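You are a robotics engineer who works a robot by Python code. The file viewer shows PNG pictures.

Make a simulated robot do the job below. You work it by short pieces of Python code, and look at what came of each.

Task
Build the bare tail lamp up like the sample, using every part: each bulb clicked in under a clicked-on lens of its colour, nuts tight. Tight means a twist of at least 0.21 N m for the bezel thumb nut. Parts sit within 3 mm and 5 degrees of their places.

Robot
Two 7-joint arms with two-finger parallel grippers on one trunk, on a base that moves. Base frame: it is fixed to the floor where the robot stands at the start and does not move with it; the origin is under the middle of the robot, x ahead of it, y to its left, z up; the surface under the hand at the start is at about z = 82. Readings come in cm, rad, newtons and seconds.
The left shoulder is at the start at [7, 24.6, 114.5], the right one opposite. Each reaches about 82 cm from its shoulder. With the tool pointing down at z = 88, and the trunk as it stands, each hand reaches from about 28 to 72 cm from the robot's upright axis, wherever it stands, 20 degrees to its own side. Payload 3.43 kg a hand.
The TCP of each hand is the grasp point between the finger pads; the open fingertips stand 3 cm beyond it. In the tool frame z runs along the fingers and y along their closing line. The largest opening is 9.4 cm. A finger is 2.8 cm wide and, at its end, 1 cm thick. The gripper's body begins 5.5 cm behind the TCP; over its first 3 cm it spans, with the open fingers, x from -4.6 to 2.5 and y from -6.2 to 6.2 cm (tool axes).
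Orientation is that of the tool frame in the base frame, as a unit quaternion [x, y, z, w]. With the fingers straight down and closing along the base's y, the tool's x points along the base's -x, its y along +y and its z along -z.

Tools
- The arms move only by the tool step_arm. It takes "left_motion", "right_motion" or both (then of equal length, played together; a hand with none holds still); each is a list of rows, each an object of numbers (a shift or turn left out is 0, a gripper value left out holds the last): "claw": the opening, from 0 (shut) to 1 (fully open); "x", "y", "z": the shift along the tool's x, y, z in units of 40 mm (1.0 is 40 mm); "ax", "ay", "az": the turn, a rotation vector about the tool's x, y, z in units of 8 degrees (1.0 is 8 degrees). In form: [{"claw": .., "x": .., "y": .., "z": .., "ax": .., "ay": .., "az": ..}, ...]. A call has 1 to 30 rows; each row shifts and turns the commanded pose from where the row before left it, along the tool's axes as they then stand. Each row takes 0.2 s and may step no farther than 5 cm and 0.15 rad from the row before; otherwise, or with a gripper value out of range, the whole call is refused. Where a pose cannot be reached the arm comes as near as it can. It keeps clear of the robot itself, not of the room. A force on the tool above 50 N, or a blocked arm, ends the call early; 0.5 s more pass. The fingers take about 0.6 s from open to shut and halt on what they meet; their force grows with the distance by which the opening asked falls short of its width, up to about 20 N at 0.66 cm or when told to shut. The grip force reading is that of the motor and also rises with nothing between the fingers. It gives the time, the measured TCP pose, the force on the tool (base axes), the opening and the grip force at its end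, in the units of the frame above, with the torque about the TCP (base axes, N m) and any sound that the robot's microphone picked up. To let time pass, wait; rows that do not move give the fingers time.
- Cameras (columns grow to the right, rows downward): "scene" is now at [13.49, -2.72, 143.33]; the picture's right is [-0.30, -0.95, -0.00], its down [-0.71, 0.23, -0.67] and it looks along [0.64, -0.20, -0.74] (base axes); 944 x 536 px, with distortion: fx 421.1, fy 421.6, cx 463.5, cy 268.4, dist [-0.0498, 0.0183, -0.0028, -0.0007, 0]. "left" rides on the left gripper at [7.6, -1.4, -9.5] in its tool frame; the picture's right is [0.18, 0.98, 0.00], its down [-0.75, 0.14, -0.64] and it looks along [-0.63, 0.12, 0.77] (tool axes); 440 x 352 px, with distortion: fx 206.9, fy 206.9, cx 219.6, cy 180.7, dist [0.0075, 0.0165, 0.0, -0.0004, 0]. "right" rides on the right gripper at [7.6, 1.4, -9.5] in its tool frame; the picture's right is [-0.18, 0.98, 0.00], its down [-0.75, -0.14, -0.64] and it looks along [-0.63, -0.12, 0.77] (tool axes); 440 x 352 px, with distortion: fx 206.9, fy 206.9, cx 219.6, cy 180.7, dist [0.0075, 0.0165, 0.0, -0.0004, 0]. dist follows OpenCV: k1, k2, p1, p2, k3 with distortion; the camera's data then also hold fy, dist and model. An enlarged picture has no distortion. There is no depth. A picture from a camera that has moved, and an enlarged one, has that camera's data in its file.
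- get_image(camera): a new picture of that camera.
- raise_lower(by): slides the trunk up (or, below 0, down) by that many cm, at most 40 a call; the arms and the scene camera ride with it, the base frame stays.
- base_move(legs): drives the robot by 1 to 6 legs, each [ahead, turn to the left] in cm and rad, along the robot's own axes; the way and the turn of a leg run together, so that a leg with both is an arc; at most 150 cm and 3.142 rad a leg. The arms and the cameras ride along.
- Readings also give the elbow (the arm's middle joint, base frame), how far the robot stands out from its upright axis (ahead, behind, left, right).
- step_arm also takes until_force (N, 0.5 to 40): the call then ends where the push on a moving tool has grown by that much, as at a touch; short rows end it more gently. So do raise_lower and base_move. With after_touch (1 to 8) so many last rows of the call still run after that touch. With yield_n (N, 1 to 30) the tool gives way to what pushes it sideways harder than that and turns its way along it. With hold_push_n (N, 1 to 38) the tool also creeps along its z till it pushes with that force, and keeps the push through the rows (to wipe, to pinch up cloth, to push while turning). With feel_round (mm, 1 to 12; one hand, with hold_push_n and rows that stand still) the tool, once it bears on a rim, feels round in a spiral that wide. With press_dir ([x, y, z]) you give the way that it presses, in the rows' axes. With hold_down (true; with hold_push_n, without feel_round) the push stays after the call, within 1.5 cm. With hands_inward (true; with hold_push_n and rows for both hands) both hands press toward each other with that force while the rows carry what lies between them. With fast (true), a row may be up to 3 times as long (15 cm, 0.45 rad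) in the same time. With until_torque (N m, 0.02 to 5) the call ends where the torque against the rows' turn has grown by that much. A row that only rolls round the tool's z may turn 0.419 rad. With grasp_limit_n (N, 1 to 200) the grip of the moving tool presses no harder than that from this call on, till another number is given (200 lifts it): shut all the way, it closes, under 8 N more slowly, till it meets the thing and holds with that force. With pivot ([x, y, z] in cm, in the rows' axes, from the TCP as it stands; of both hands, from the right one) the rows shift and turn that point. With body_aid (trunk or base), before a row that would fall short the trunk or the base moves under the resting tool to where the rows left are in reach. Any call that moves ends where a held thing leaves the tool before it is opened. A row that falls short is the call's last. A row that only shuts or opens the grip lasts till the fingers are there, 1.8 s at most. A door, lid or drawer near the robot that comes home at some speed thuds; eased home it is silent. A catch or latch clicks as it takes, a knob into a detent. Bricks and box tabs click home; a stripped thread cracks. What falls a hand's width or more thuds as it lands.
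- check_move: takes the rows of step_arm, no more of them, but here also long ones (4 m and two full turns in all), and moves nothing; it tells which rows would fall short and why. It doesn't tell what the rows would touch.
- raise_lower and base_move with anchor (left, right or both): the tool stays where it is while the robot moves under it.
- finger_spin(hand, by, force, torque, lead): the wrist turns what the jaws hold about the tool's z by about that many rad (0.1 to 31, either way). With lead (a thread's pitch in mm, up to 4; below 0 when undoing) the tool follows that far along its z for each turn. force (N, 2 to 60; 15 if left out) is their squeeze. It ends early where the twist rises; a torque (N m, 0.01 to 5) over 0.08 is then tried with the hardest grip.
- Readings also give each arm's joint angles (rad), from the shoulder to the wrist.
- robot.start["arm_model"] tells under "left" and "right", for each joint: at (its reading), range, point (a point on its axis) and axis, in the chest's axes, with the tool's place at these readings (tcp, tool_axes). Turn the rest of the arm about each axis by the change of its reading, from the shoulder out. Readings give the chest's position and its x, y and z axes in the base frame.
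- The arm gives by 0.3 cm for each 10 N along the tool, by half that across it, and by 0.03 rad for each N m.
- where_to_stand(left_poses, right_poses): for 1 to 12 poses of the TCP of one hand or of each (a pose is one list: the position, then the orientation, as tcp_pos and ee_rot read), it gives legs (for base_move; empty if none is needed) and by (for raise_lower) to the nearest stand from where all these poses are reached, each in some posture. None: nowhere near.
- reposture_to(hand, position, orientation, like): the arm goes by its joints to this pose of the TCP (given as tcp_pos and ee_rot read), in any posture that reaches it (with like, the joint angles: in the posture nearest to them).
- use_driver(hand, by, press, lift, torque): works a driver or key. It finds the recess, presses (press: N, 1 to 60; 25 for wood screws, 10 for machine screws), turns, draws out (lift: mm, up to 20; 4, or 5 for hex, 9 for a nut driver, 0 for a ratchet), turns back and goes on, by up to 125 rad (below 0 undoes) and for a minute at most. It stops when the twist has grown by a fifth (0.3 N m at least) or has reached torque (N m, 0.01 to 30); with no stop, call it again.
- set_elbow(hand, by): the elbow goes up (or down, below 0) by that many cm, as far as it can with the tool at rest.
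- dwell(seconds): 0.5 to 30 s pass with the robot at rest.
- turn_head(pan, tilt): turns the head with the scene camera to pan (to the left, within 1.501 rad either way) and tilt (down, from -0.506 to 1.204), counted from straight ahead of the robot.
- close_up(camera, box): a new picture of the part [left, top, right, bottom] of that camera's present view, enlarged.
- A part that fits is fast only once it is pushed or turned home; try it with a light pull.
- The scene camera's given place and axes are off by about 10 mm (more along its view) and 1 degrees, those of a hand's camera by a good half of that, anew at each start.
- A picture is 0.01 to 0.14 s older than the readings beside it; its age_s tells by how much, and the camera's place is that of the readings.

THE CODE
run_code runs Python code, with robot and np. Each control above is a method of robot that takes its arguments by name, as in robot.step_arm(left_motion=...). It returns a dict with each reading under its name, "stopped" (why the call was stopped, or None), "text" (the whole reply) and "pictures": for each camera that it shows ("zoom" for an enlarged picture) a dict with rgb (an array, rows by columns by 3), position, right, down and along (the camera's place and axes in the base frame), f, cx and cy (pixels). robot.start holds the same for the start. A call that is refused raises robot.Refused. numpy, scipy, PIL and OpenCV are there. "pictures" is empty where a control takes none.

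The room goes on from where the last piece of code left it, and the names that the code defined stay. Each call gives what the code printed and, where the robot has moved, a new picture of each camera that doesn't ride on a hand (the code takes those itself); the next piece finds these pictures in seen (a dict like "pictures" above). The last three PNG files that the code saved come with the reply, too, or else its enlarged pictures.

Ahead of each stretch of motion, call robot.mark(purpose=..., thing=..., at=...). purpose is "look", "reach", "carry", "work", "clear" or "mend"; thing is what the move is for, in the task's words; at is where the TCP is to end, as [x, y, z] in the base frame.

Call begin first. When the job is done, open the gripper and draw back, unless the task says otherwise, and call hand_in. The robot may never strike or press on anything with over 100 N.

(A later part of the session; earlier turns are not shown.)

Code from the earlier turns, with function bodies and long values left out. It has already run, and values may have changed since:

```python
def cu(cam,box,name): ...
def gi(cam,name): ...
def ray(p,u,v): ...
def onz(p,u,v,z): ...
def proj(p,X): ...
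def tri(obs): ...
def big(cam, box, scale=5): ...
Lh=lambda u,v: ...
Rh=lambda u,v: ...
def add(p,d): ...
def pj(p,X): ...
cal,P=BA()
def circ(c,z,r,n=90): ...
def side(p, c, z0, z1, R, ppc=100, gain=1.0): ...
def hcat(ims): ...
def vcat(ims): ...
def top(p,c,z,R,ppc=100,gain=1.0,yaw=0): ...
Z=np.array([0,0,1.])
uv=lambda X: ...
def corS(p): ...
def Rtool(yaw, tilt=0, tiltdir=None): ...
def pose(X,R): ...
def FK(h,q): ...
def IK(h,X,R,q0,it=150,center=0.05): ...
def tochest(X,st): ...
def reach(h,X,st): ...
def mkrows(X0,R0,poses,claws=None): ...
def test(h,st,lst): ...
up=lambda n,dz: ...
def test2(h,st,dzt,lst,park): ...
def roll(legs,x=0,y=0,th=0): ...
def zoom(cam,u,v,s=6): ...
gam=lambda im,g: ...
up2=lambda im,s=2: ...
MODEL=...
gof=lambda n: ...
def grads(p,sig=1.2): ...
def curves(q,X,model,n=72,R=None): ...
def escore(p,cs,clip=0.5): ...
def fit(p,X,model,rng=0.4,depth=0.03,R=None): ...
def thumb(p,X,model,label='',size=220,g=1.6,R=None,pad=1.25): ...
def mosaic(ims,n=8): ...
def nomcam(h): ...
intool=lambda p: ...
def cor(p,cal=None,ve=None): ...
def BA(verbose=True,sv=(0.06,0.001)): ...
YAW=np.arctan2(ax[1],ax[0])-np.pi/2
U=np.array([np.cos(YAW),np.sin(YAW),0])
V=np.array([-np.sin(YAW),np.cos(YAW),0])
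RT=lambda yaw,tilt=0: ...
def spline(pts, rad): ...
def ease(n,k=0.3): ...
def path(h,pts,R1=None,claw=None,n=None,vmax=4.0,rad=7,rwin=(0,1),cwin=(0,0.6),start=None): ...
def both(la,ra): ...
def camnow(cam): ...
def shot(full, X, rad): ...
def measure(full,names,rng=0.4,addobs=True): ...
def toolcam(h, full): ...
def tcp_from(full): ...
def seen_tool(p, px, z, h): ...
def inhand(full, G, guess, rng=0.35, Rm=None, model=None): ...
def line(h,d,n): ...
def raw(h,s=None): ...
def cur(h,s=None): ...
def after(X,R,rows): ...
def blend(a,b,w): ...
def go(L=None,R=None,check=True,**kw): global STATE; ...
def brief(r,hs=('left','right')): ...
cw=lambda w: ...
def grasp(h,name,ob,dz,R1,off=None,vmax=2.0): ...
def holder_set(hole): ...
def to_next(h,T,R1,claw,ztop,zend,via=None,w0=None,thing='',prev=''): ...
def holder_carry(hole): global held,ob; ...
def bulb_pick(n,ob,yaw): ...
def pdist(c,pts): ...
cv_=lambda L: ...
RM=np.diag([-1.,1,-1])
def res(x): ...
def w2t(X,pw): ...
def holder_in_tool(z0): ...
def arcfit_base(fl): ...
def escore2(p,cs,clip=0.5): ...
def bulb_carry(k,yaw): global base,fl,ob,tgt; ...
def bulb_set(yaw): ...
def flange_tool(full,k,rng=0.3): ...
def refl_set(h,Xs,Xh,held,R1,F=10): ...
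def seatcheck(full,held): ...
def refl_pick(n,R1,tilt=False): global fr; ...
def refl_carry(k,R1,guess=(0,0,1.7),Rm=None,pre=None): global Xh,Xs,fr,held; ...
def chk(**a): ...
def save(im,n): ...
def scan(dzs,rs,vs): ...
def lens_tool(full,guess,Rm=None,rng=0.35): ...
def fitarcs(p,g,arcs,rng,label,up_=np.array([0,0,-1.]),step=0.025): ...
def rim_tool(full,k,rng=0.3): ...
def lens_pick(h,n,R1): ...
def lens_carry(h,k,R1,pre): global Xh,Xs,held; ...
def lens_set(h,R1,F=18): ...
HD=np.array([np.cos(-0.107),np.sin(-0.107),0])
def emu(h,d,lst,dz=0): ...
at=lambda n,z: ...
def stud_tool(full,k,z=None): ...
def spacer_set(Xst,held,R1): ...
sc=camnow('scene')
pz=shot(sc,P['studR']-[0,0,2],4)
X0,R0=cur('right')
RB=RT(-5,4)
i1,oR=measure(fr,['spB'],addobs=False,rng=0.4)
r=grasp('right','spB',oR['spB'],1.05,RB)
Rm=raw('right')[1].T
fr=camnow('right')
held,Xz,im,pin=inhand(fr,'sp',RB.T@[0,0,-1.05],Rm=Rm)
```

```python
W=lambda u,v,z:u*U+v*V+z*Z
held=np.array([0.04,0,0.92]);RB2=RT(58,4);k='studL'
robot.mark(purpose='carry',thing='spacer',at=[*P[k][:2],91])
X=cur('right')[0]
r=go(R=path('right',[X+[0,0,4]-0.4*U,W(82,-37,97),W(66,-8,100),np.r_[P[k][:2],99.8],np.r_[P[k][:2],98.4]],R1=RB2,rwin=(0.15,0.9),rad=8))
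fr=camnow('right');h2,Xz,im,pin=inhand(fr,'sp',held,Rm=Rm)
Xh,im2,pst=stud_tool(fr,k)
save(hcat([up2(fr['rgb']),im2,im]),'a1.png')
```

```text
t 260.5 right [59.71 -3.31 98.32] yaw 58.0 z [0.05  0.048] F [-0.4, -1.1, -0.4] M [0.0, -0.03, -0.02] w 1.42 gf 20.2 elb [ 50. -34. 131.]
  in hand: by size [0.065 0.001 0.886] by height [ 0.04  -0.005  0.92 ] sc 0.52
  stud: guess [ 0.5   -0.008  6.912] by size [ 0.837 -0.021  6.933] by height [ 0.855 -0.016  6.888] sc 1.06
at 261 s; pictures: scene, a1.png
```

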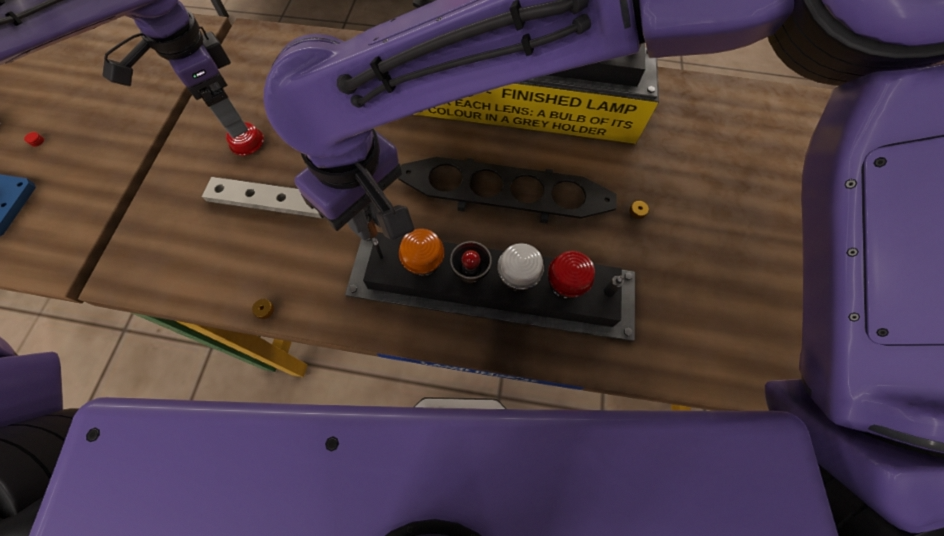

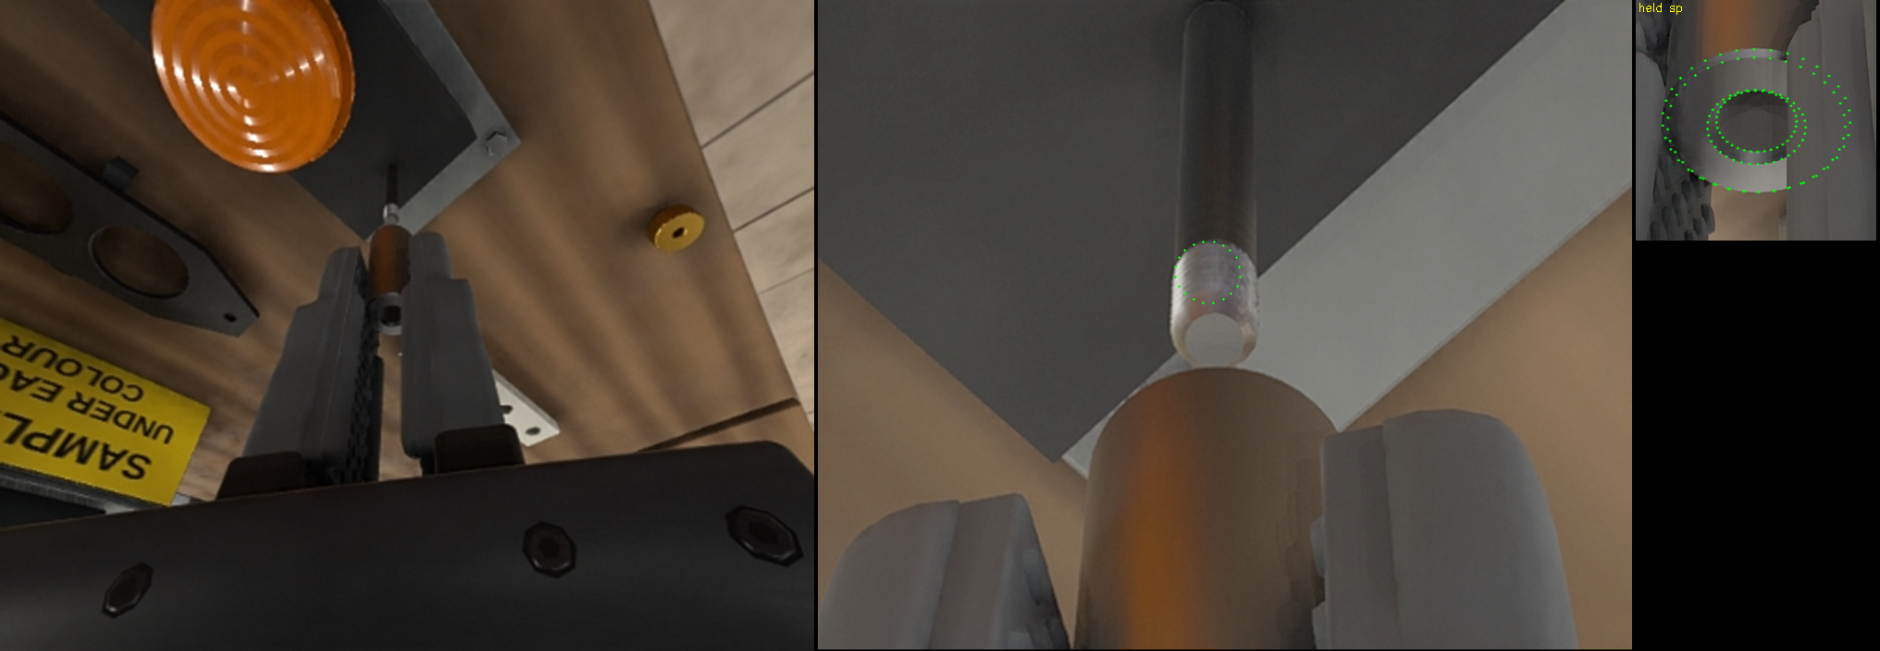

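```python
def tool_at_z(p,px,h,z):
    X,R=cur(h);o,d=ray(cor(p),*px);o=X+R@o;d=R@d;T=o+d*(z-o[2])/d[2];return R.T@(T-X)
Xst=tool_at_z(pst,(214.1,183.2),'right',91.45);print(Xst)
dz=spacer_set(Xst,np.array([0.05,0,0.9]),RB2)
fr=camnow('right');sc=camnow('scene');pz=shot(sc,P['studL']-[0,0,2],4)
save(hcat([up2(fr['rgb']),gam(pz['rgb'],1.5)]),'a1.png')
```

```text
[ 0.384 -0.073  6.908]
t 261.4 right [59.74 -3.14 96.5 ] yaw 58.0 z [0.05  0.046] F [0.3, 0.0, 0.2] M [-0.01, -0.04, 0.01] w 1.42 gf 20.2 elb [ 51. -33. 130.]
t 265.1 right [59.76 -3.28 90.81] yaw 58.0 z [0.05  0.048] F [0.5, -0.8, 1.6] M [0.02, 0.01, 0.01] w 1.42 gf 19.7 elb [ 52. -32. 128.]
  >> ["stopped in row 16 (right hand): the force on the tool changed by as much as was asked; the commanded pose now lies on the row's line, as far along as the tool got"]
above seat 0.008704531078947753
at 265 s; pictures: scene, a1.png
```

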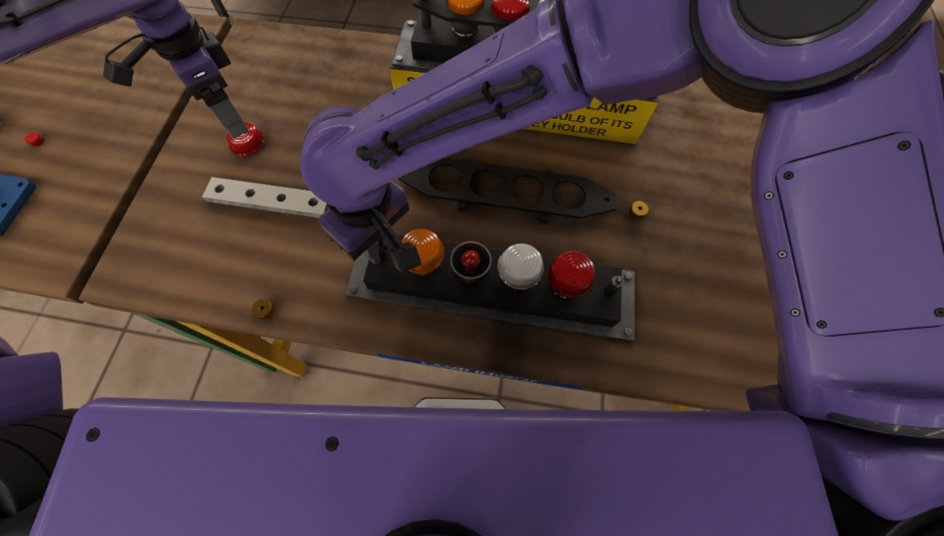

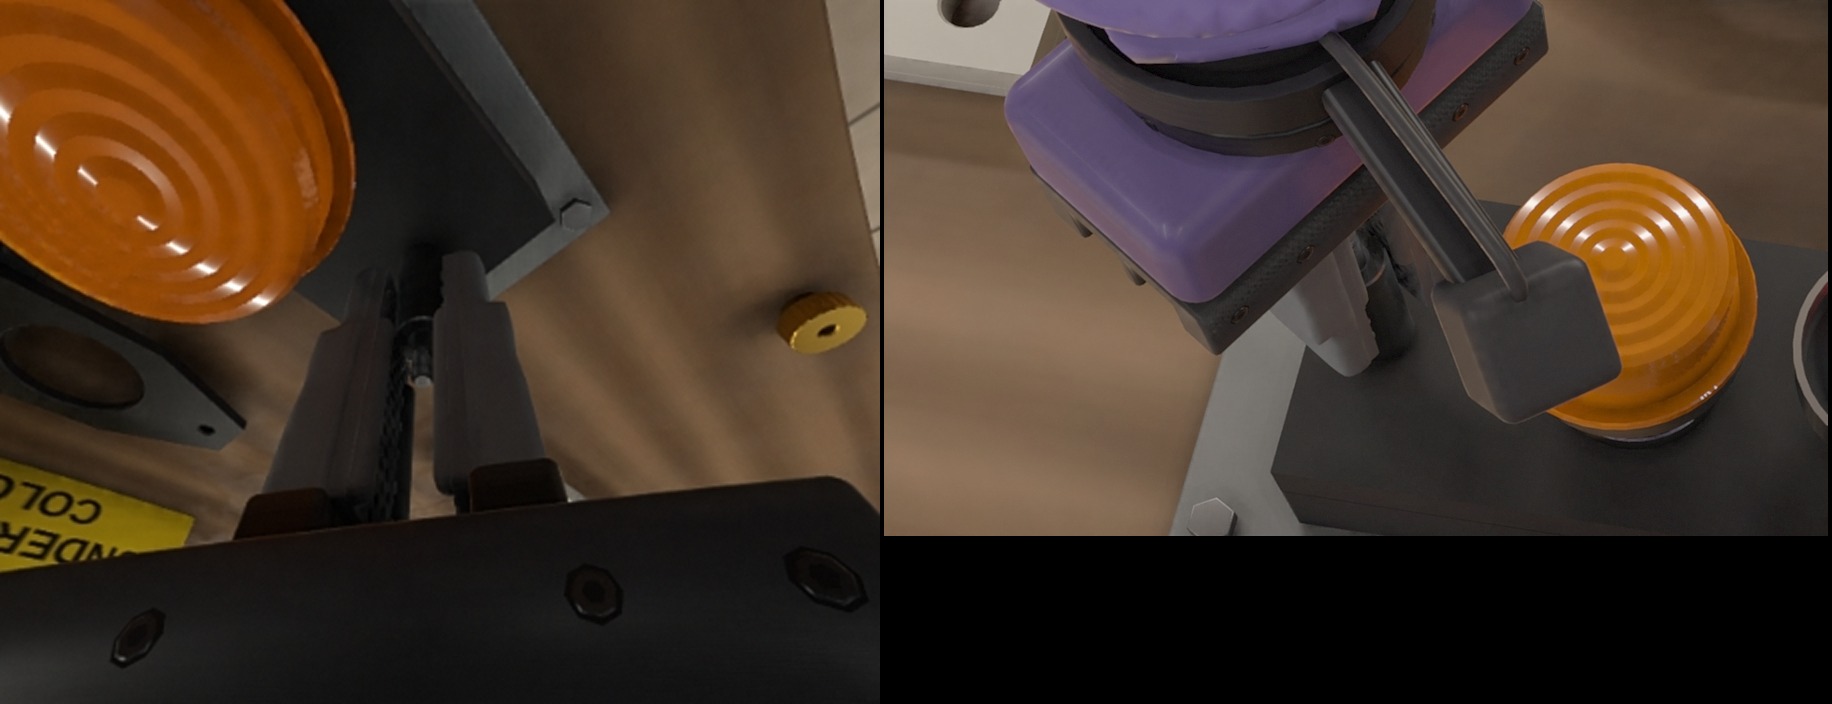

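```python
to_next('right',P['nutR']-7*V,RT(35),4.6,98,93.5,via=[W(66,-8,98.5)],w0=3.0,thing='bezel thumb nut',prev='spacer')
P['lensR1']=P['lensR1']+[0.1,0.1,0]
im0=lens_pick('left','lensR1',RT(-45));save(im0,'a2.png')
X=cur('left')[0]
lens_carry('left','r2',RT(-65),[X+[0,0,5],np.r_[X[:2],98.5]-U*4-V*6,np.r_[P['r1'][:2],100.5]+U*3])
```

```text
t 265.9 right [59.71 -3.39 90.83] yaw 58.0 z [0.05  0.046] F [-0.2, -0.2, 0.6] M [-0.02, 0.02, -0.03] w 3.0 gf 0.1 elb [ 52. -32. 128.]
t 270.2 right [ 64.27 -51.17  93.72] yaw 34.8 z [-0.004  0.001] F [0.8, 0.3, 0.1] M [-0.02, -0.03, 0.02] w 4.61 gf 0.0 elb [ 34. -62. 124.]
  lens: guess [0.089 0.031 6.82 ] by size [-0.043  0.111  7.12 ] by height [0.103 0.086 6.82 ] sc 1.40
t 272.7 left [86.41 21.31 86.1 ] yaw -45.1 z [ 0.004 -0.   ] F [-1.0, 0.8, 1.0] M [0.01, -0.02, 0.0] w 5.28 gf 20.1 elb [ 56.  28. 118.]
t 277.1 left [ 56.43 -16.    99.24] yaw -64.9 z [-0.003 -0.003] F [0.2, -0.5, 0.3] M [-0.01, 0.01, 0.01] w 5.28 gf 19.8 elb [ 54.  14. 133.]
  lens: guess [0. 0. 1.] by size [-0.125  0.002  1.07 ] by height [-0.07  -0.007  1.   ] sc 1.52
  rim: guess [-0.005  0.037  9.546] by size [0.075 0.129 9.484] by height [0.049 0.134 9.546] sc 1.99
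at 277 s; pictures: scene, a2.png, a1.png
```

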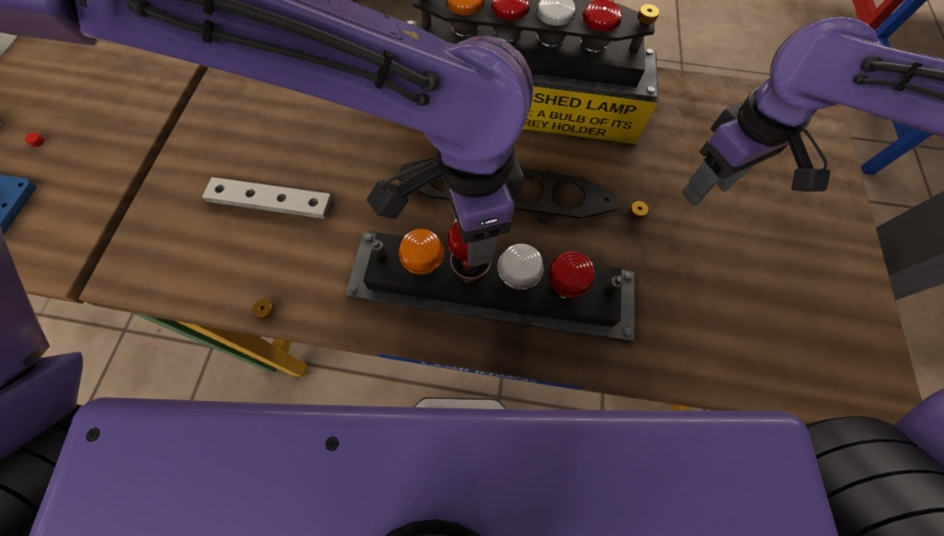

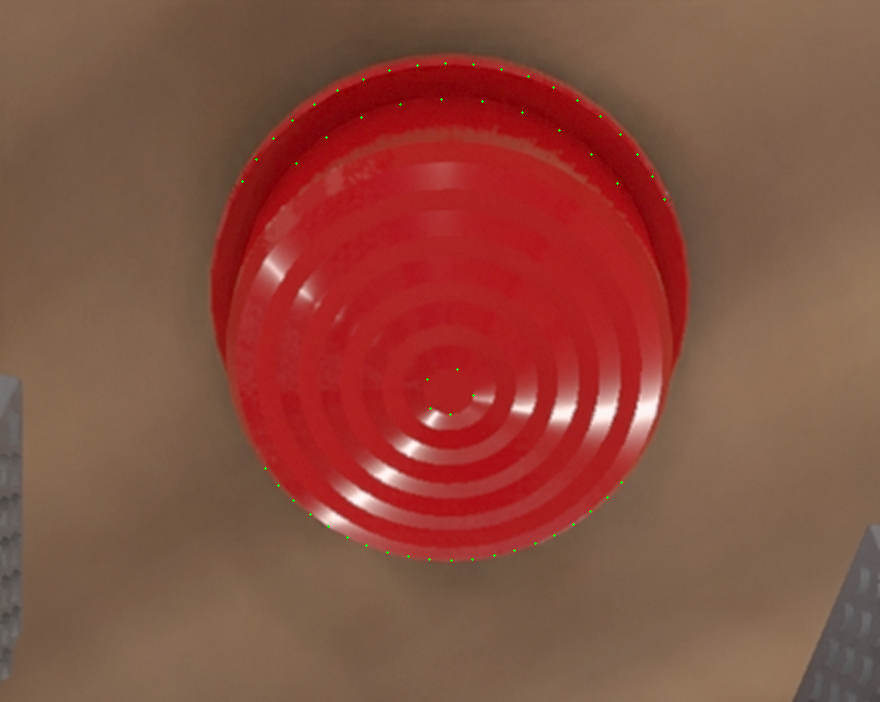

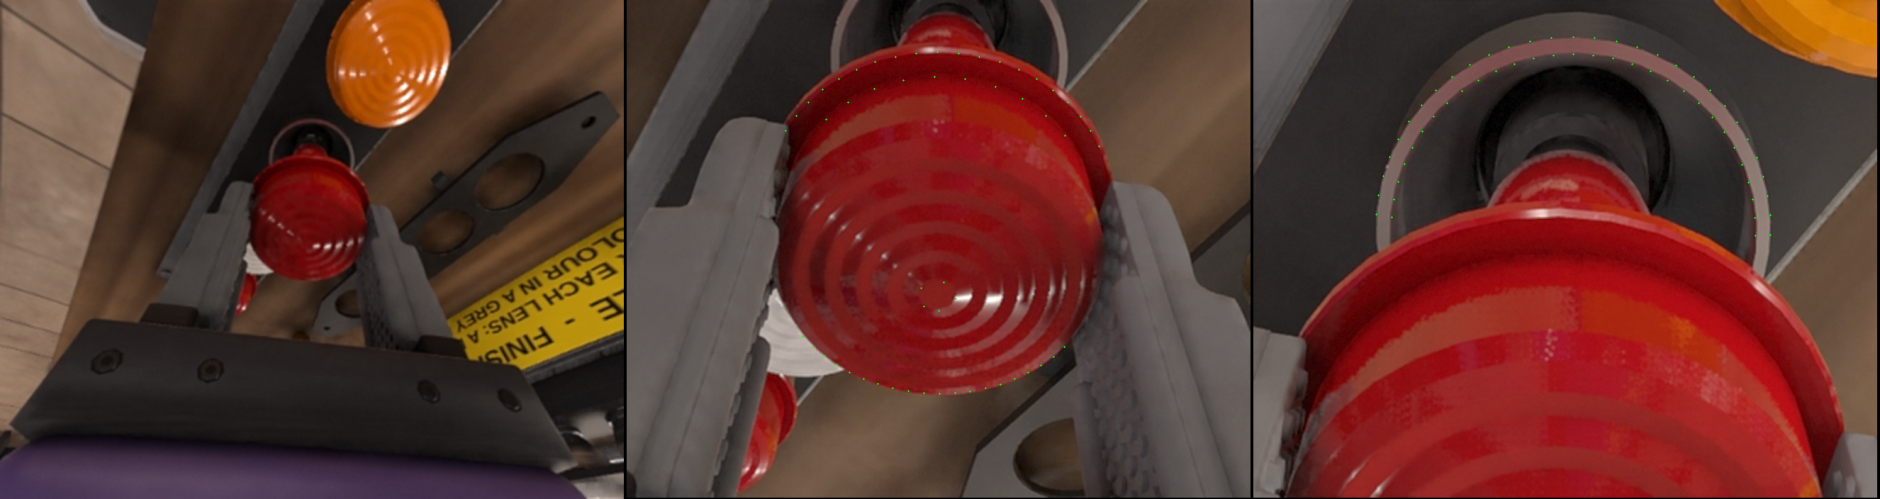

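```python
held=np.array([-0.07,0.0,1.0])
ok=lens_set('left',RT(-65));print(ok)
assert ok
BZ=(P['bzL']+P['bzR'])/2;d=P['bzL']-P['bzR'];print(BZ,np.degrees(np.arctan2(d[1],d[0])-np.pi/2-YAW))
to_next('left',BZ,RT(-90),9.41,98,92,w0=7.6,thing='bezel',prev='lens')
fl=camnow('left');sc=camnow('scene');pz=shot(sc,(P['r2']+P['r3'])/2,11)
save(hcat([gam(up2(fl['rgb']),1.4),gam(pz['rgb'],1.4)]),'a1.png')
```

```text
t 278.6 left [ 56.64 -15.9   94.05] yaw -64.9 z [-0.003 -0.003] F [-0.8, -0.1, -0.8] M [0.0, -0.02, -0.04] w 5.28 gf 19.5 elb [ 56.  13. 130.]
t 280.9 left [ 56.59 -15.98  92.98] yaw -65.0 z [ 0.001 -0.006] F [-2.6, 1.2, -0.7] M [0.0, -0.08, -0.02] w 5.28 gf 20.3 elb [ 56.  12. 130.]
  >> ['heard: snap', "stopped in row 9 (left hand): the force on the tool changed by as much as was asked; the commanded pose now lies on the row's line, as far along as the tool got"]
above seat -0.027128970423973442
t 281.8 left [ 56.59 -15.98  92.98] yaw -65.0 z [-0.001 -0.004] F [-3.6, -0.2, -6.9] M [-0.08, -0.11, -0.02] w 5.28 gf 19.8 elb [ 56.  12. 130.]
True
[ 72.064 -23.553  83.735] 0.06685065676046688
t 282.8 left [ 56.54 -15.98  92.98] yaw -65.0 z [ 0.001 -0.006] F [0.3, 0.3, 0.4] M [0.05, 0.02, -0.02] w 7.59 gf 0.0 elb [ 56.  12. 130.]
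t 285.1 left [ 72.17 -23.37  92.01] yaw -90.1 z [-0.005  0.006] F [0.4, 0.2, -0.6] M [0.02, -0.01, 0.02] w 9.41 gf 0.0 elb [ 59.   5. 121.]
at 285 s; pictures: scene, a1.png
```

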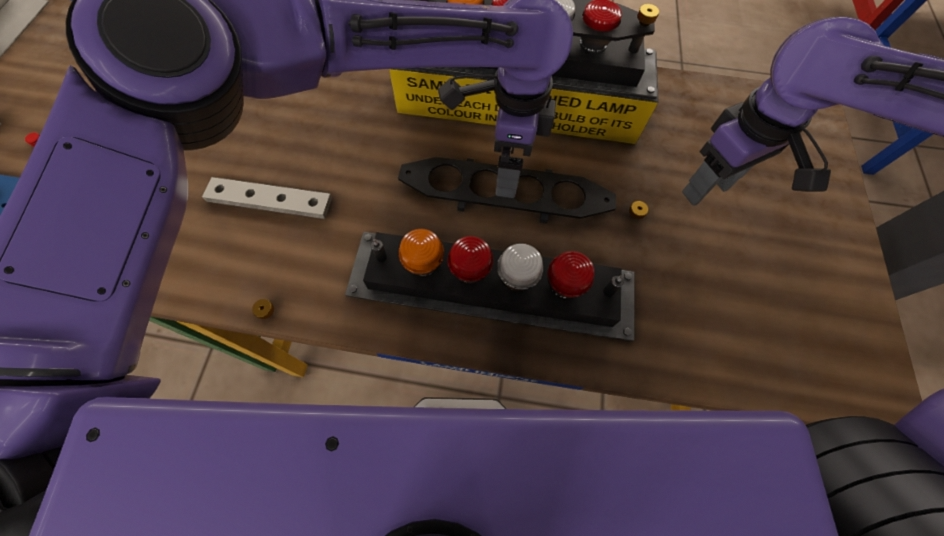

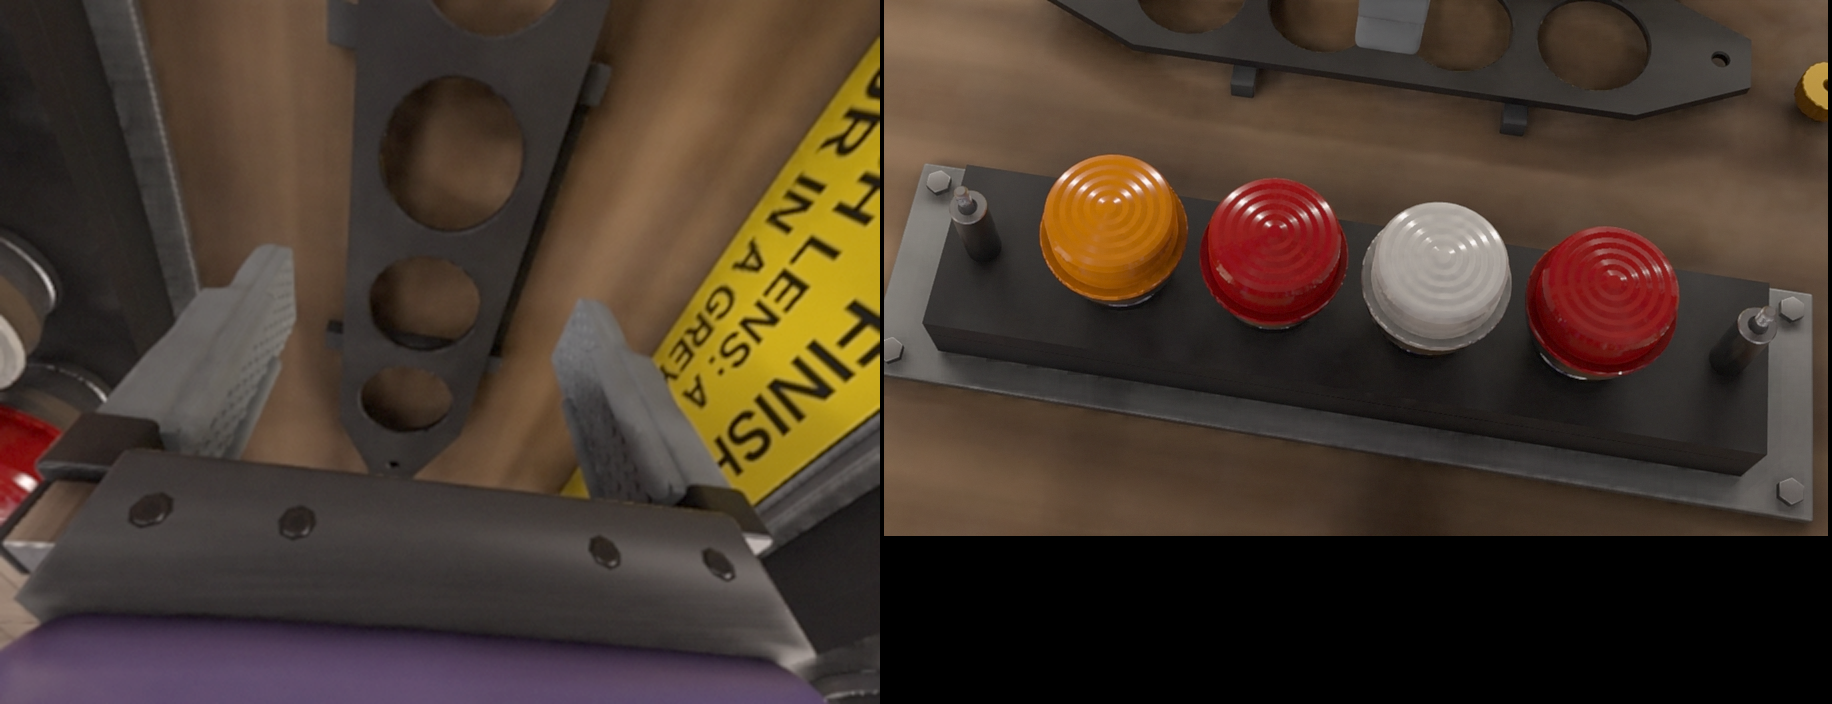

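```python
for i,dv in enumerate([1.5,.5,-.5,-1.5]): P['bzh%d'%(i+1)]=BZ+V*6.795*dv
MODEL['bzh']=[(0,2.82)]
def bez_tool(full,gs,rng=0.4):
    out=[];ims=[];X,R=cur('left');ft=intool(full);ft['view']=None
    for g in gs:
        p=intool(shot(ft,g,3.4));p['view']=None
        Xf,px,dd,sc_=fit(p,g,MODEL['bzh'],rng,R=RM);Xz=onz(cor(p),*px,g[2]);print(g,Xf,Xz,round(sc_,2));out.append((Xf,Xz,p));ims.append(thumb(p,Xf,MODEL['bzh'],'',600,R=RM,g=2))
    return out,hcat(ims)
X,R=cur('left');o,im=bez_tool(fl,[R.T@(P['bzh%d'%i]-X) for i in(2,3,4)]);save(im,'a1.png')
```

```text
[ 3.3   -0.005  8.276] [ 3.4   -0.003  8.299] [ 3.405 -0.005  8.276] 0.57
[-3.495  0.001  8.262] [-3.609  0.042  8.535] [-3.432  0.021  8.262] 0.72
[-10.29    0.007   8.249] [-10.495   0.047   8.492] [-10.243   0.029   8.249] 0.82
at 285 s; pictures: a1.png
```

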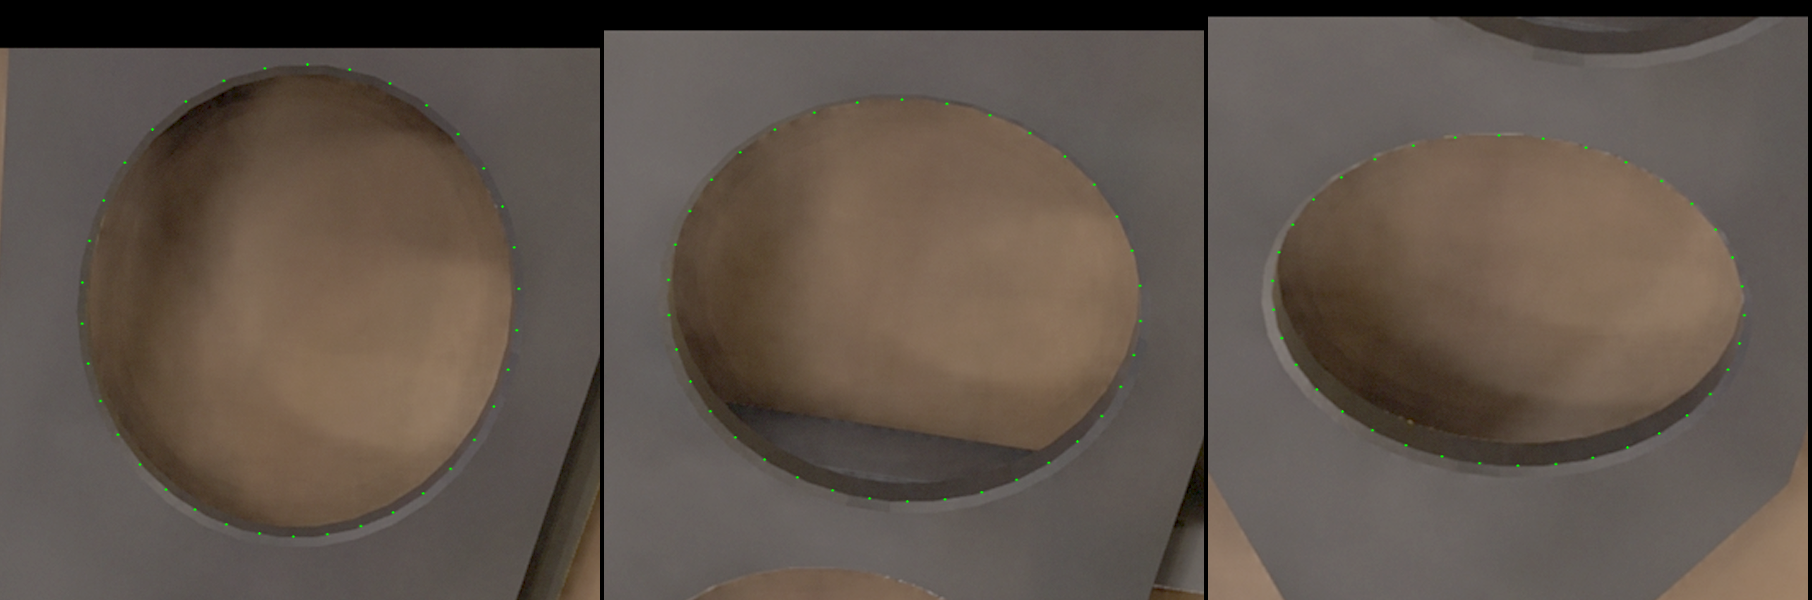

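```python
MODEL['bzh']=[(-0.1,2.8),(0,2.9)]
X,R=cur('left');T=X+R@np.array([-0.01,0.01,8.28]);G=T+[0,0,2.1];print(G)
robot.mark(purpose='reach',thing='bezel',at=list(G))
r=go(L=path('left',[G+[0,0,3.5],G],R1=RT(-90),vmax=2.0)+[dict(claw=0.0)])
assert 7.3<r['left_grip_width']<8.0
LC=(P['studL']+P['studR'])/2;print(LC)
robot.mark(purpose='carry',thing='bezel',at=[*LC[:2],92.5])
X=cur('left')[0]
r=go(L=path('left',[[X[0],X[1],97.3],np.r_[LC[:2],97.8],np.r_[LC[:2],96.0]],R1=RT(-90),rad=5,vmax=3.0))
fl=camnow('left');sc=camnow('scene');pz=shot(sc,LC+[0,0,1],11.5)
save(hcat([gam(up2(fl['rgb']),1.4),gam(pz['rgb'],1.4)]),'a1.png')
```

```text
[ 72.098 -23.471  85.824]
t 287.4 left [ 72.25 -23.36  85.82] yaw -90.0 z [0.    0.003] F [-0.6, -0.4, 0.5] M [-0.1, 0.04, 0.0] w 7.75 gf 19.9 elb [ 59.   5. 117.]
[ 55.592 -19.335  91.358]
t 290.8 left [ 55.56 -19.39  96.06] yaw -90.0 z [0.    0.003] F [0.6, -0.5, -1.0] M [-0.01, -0.03, -0.01] w 7.75 gf 19.9 elb [ 56.  11. 129.]
at 291 s; pictures: scene, a1.png
```

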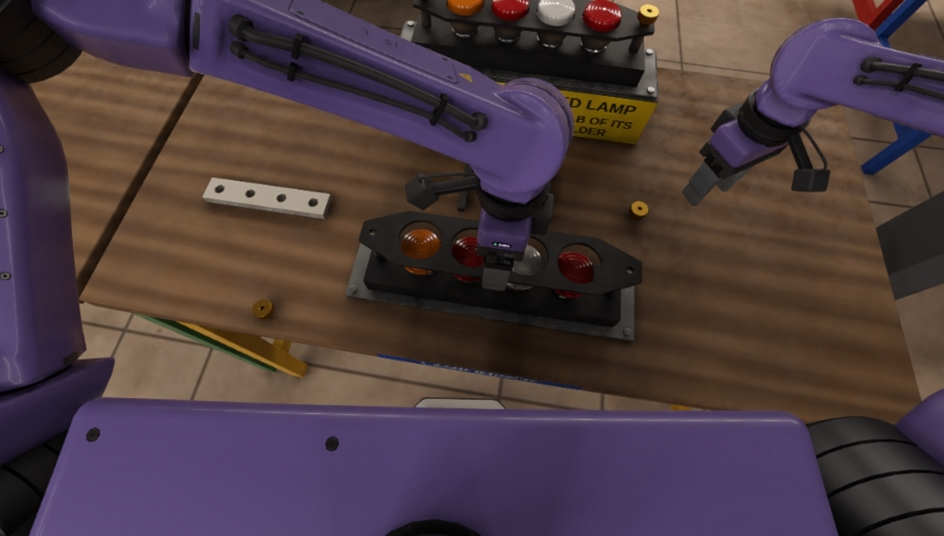

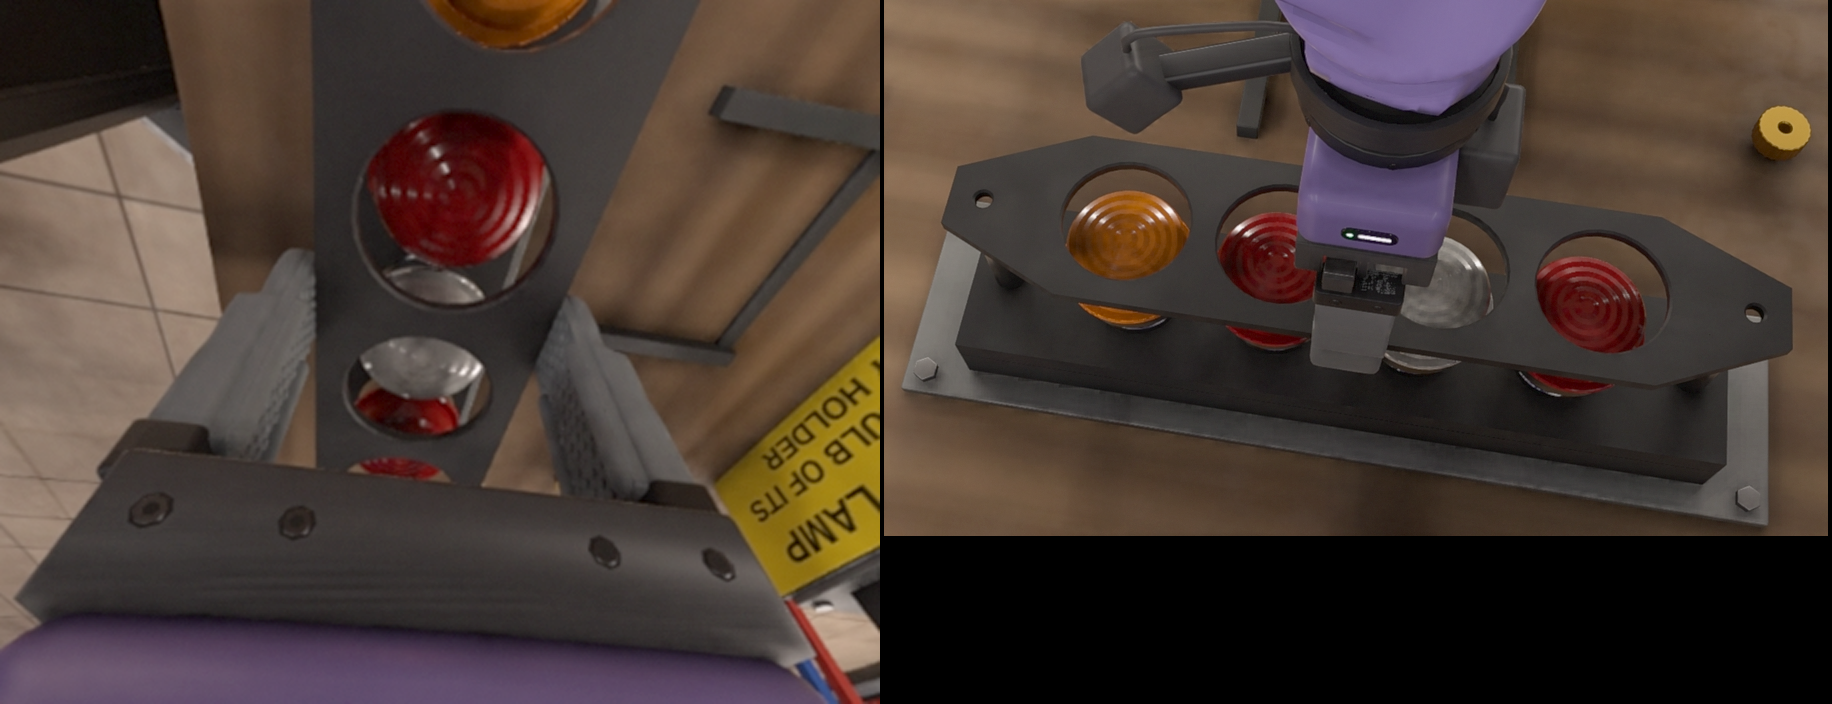

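```python
X,R=cur('left')
o,im=bez_tool(fl,[np.array([3.39,0,2.1]),np.array([-3.4,0,2.1])],0.3)
ft=intool(fl);ft['view']=None;g=R.T@(np.r_[P['r2'][:2],92.05]-X);p=intool(shot(ft,g,3.0));p['view']=None;q=cor(p)
def arcs(Xc):
    out=[]
    for dz,r,c,a,n in[(-0.5,2.69,180,100,60),(0,0.3,0,175,12)]:
        t=np.radians(np.linspace(-a,a,n)+c);out.append(pj(q,Xc+np.stack([r*np.cos(t),r*np.sin(t),0*t-dz],1)))
    return out
Ls,Lh_,im2=fitarcs(p,g,arcs,0.3,'lens2')
zs={}
for n,Xg,rad in[('bzL',np.r_[P['studL'][:2],93.95],1.2),('bzR',np.r_[P['studR'][:2],93.95],1.2),('bLN',P['bLN'],1.2),('bRN',P['bRN'],1.2),('l1',np.r_[P['r1'][:2],92.05],1.2),('l4',np.r_[P['r4'][:2],92.05],1.2)]:
    zs[n]=(shot(sc,Xg,rad),Xg)
save(hcat([im[:,:600],im2]),'a1.png')
save(hcat([top(p_,Xg,Xg[2],1.5,100,gain=1.9,yaw=YAW) for n,(p_,Xg) in zs.items()]),'a2.png')
```

```text
[3.39 0.   2.1 ] [ 3.303 -0.008  2.184] [ 3.337 -0.017  2.1  ] 0.82
[-3.4  0.   2.1] [-3.534 -0.008  2.137] [-3.496 -0.012  2.1  ] 0.85
  lens2: guess [3.453 0.063 3.978] by size [3.52  0.059 4.054] by height [3.545 0.051 3.978] sc 1.59
at 291 s; pictures: a1.png, a2.png
```

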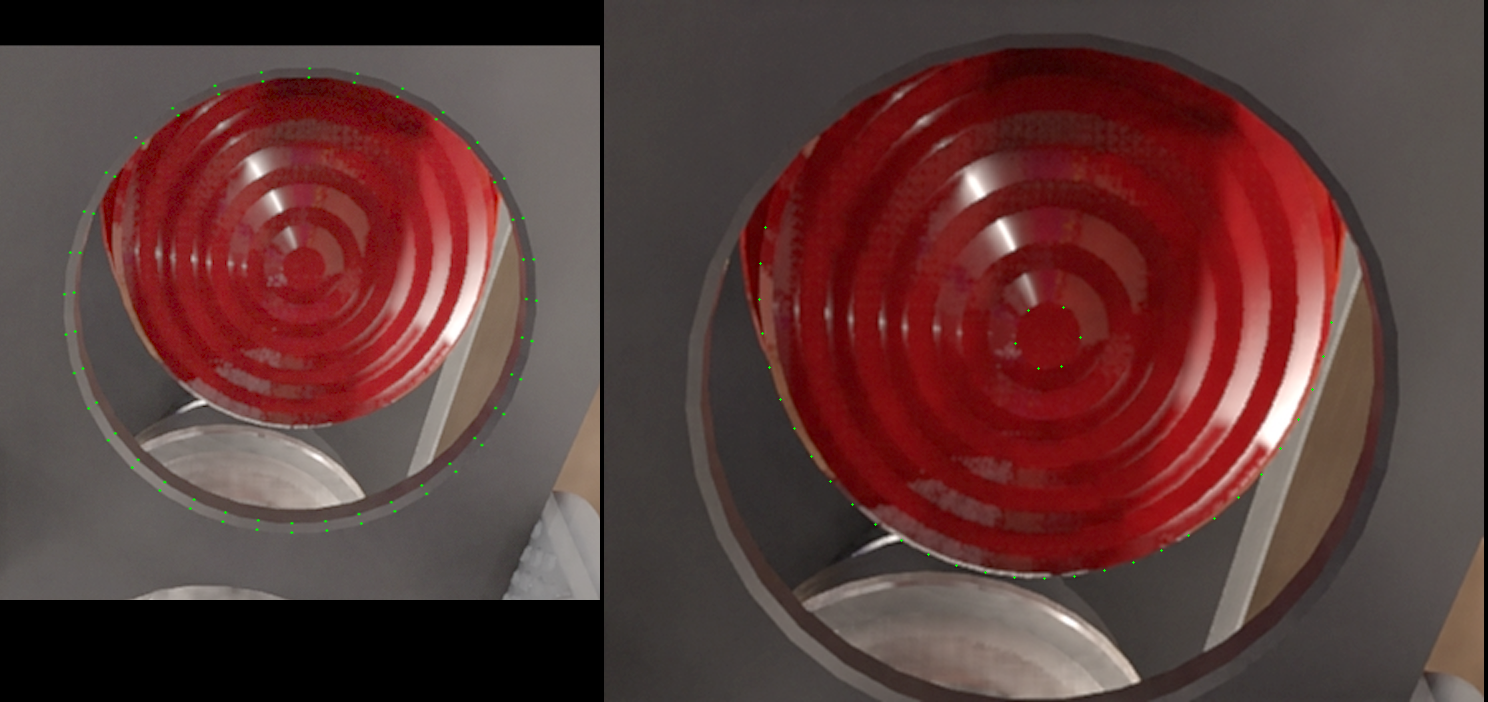

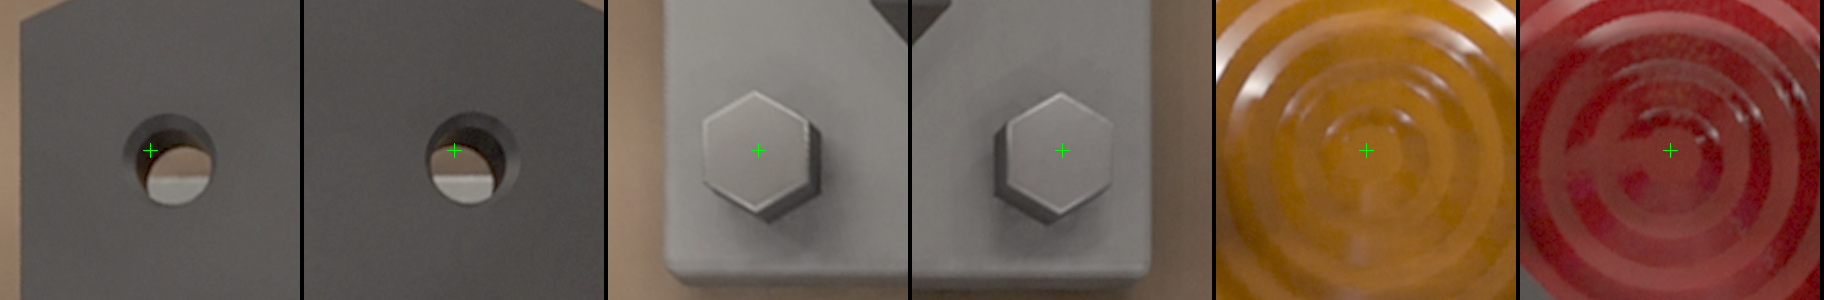

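```python
robot.mark(purpose='carry',thing='bezel',at=[*LC[:2],92.55])
z0=raw('left')[0][2]
r=go(L=line('left',0.215*V+0.065*U-0.6*Z,2)+line('left',[0,0,-3.7],13),until_force=7)
print('travel',z0-r['left_tcp_pos'][2])
fl=camnow('left');sc=camnow('scene');pz=shot(sc,LC+[0,0,-1],11.5)
save(hcat([gam(up2(fl['rgb']),1.4),gam(pz['rgb'],1.4)]),'a1.png')
```

```text
t 294.4 left [ 55.72 -19.32  92.7 ] yaw -90.0 z [-0.002  0.003] F [-0.2, 0.6, 1.1] M [-0.04, -0.02, -0.04] w 7.75 gf 20.0 elb [ 57.  10. 128.]
  >> ["stopped in row 15 (left hand): the force on the tool changed by as much as was asked; the commanded pose now lies on the row's line, as far along as the tool got"]
travel 3.3599999999999994
at 294 s; pictures: scene, a1.png
```

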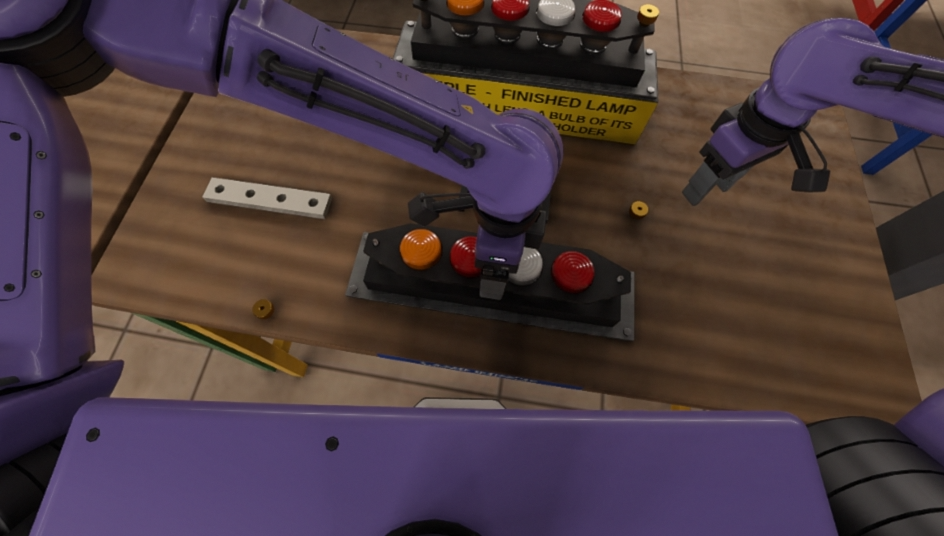

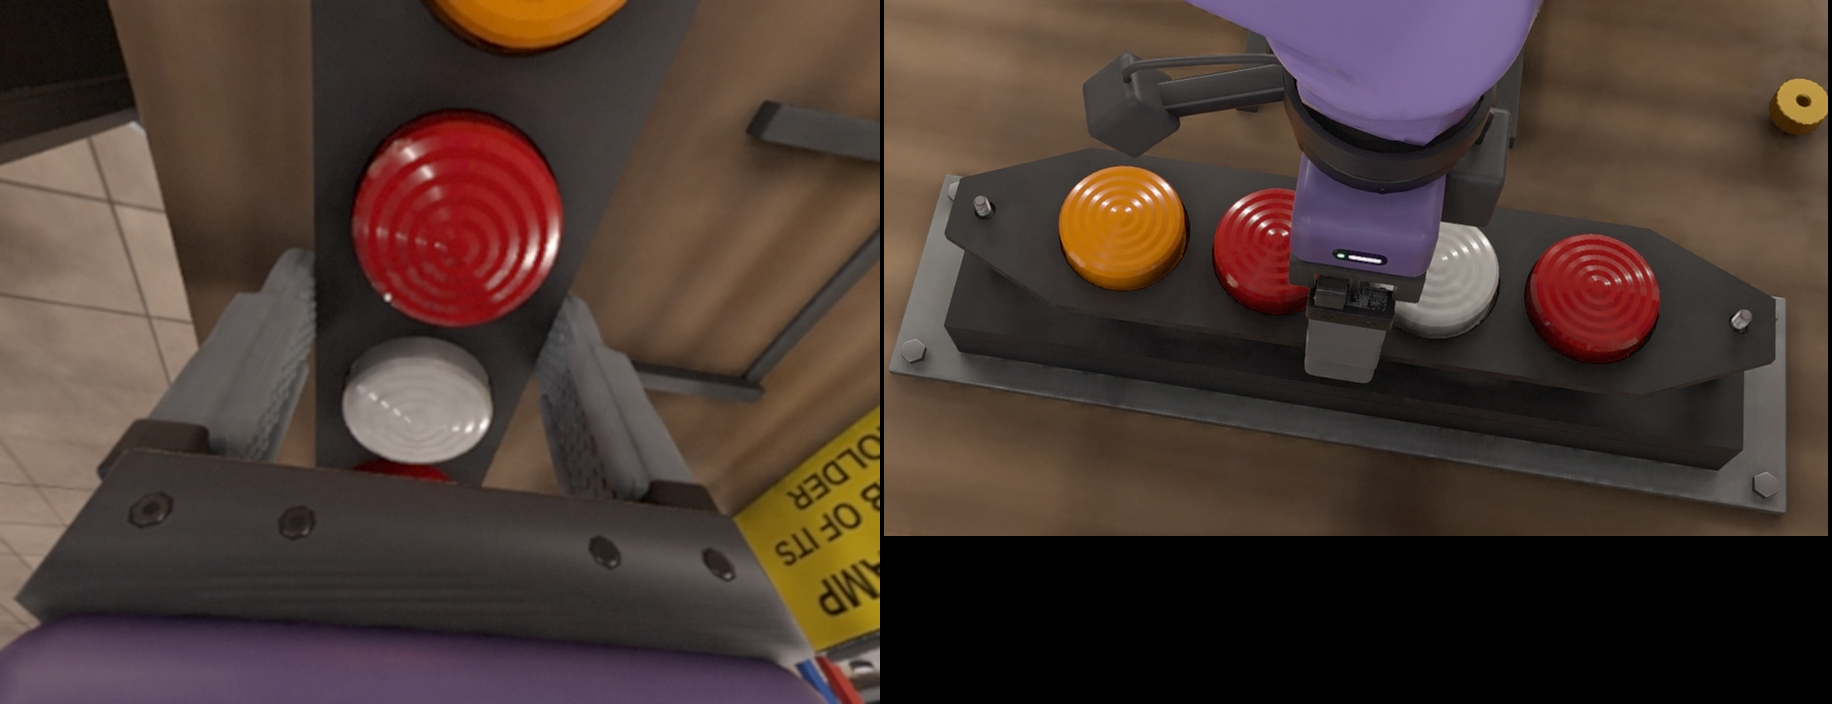

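```python
D2=6.5
X=cur('left')[0]
robot.mark(purpose='clear',thing='bezel',at=list(X));go(L=[dict(claw=1.0)],check=False)
robot.mark(purpose='reach',thing='bezel thumb nut',at=[*P['nutR'][:2],90.5])
T=P['nutL']+D2*HD
la=dict(pts=[[X[0],X[1],98],np.r_[P['studL'][:2],98.5]+2*U,np.r_[T[:2],96],np.r_[T[:2],91]],R1=RT(-30),claw=4.6,cwin=(0.3,1),rwin=(0.15,0.95),rad=5)
ra=dict(pts=[np.r_[P['nutR'][:2],93.5],np.r_[P['nutR'][:2],90.5]],R1=RT(40),rad=4)
r=go(**both(la,ra))
fr=camnow('right');i1,oR=measure(fr,['nutR'],addobs=False)
sc=camnow('scene');pz=shot(sc,P['studR'],2.5);pn=shot(sc,P['nutL'],2)
save(hcat([up2(fr['rgb']),vcat([up2(i1[0],1),gam(pz['rgb'],1.5)])]),'a1.png')
```

```text
t 294.9 left [ 55.7  -19.11  92.6 ] yaw -90.0 z [-0.002  0.003] F [0.3, 0.5, -0.3] M [-0.06, -0.01, -0.01] w 9.35 gf 0.1 elb [ 57.  10. 128.]
t 298.4 left [60.51 13.89 90.87] yaw -30.2 z [ 0.002 -0.005] F [-1.4, -0.2, -0.1] M [0.02, 0.0, 0.02] w 4.63 gf 0.1 elb [ 42.  39. 122.]
t 298.4 right [ 65.88 -44.51  90.52] yaw 39.7 z [ 0.002 -0.002] F [-0.4, 0.2, -0.5] M [0.0, 0.0, 0.0] w 4.61 gf 0.0 elb [ 40. -59. 125.]
  v083r nutR dxy [-0.048 -0.055] depth -0.017 sc 0.65
at 298 s; pictures: scene, a1.png
```

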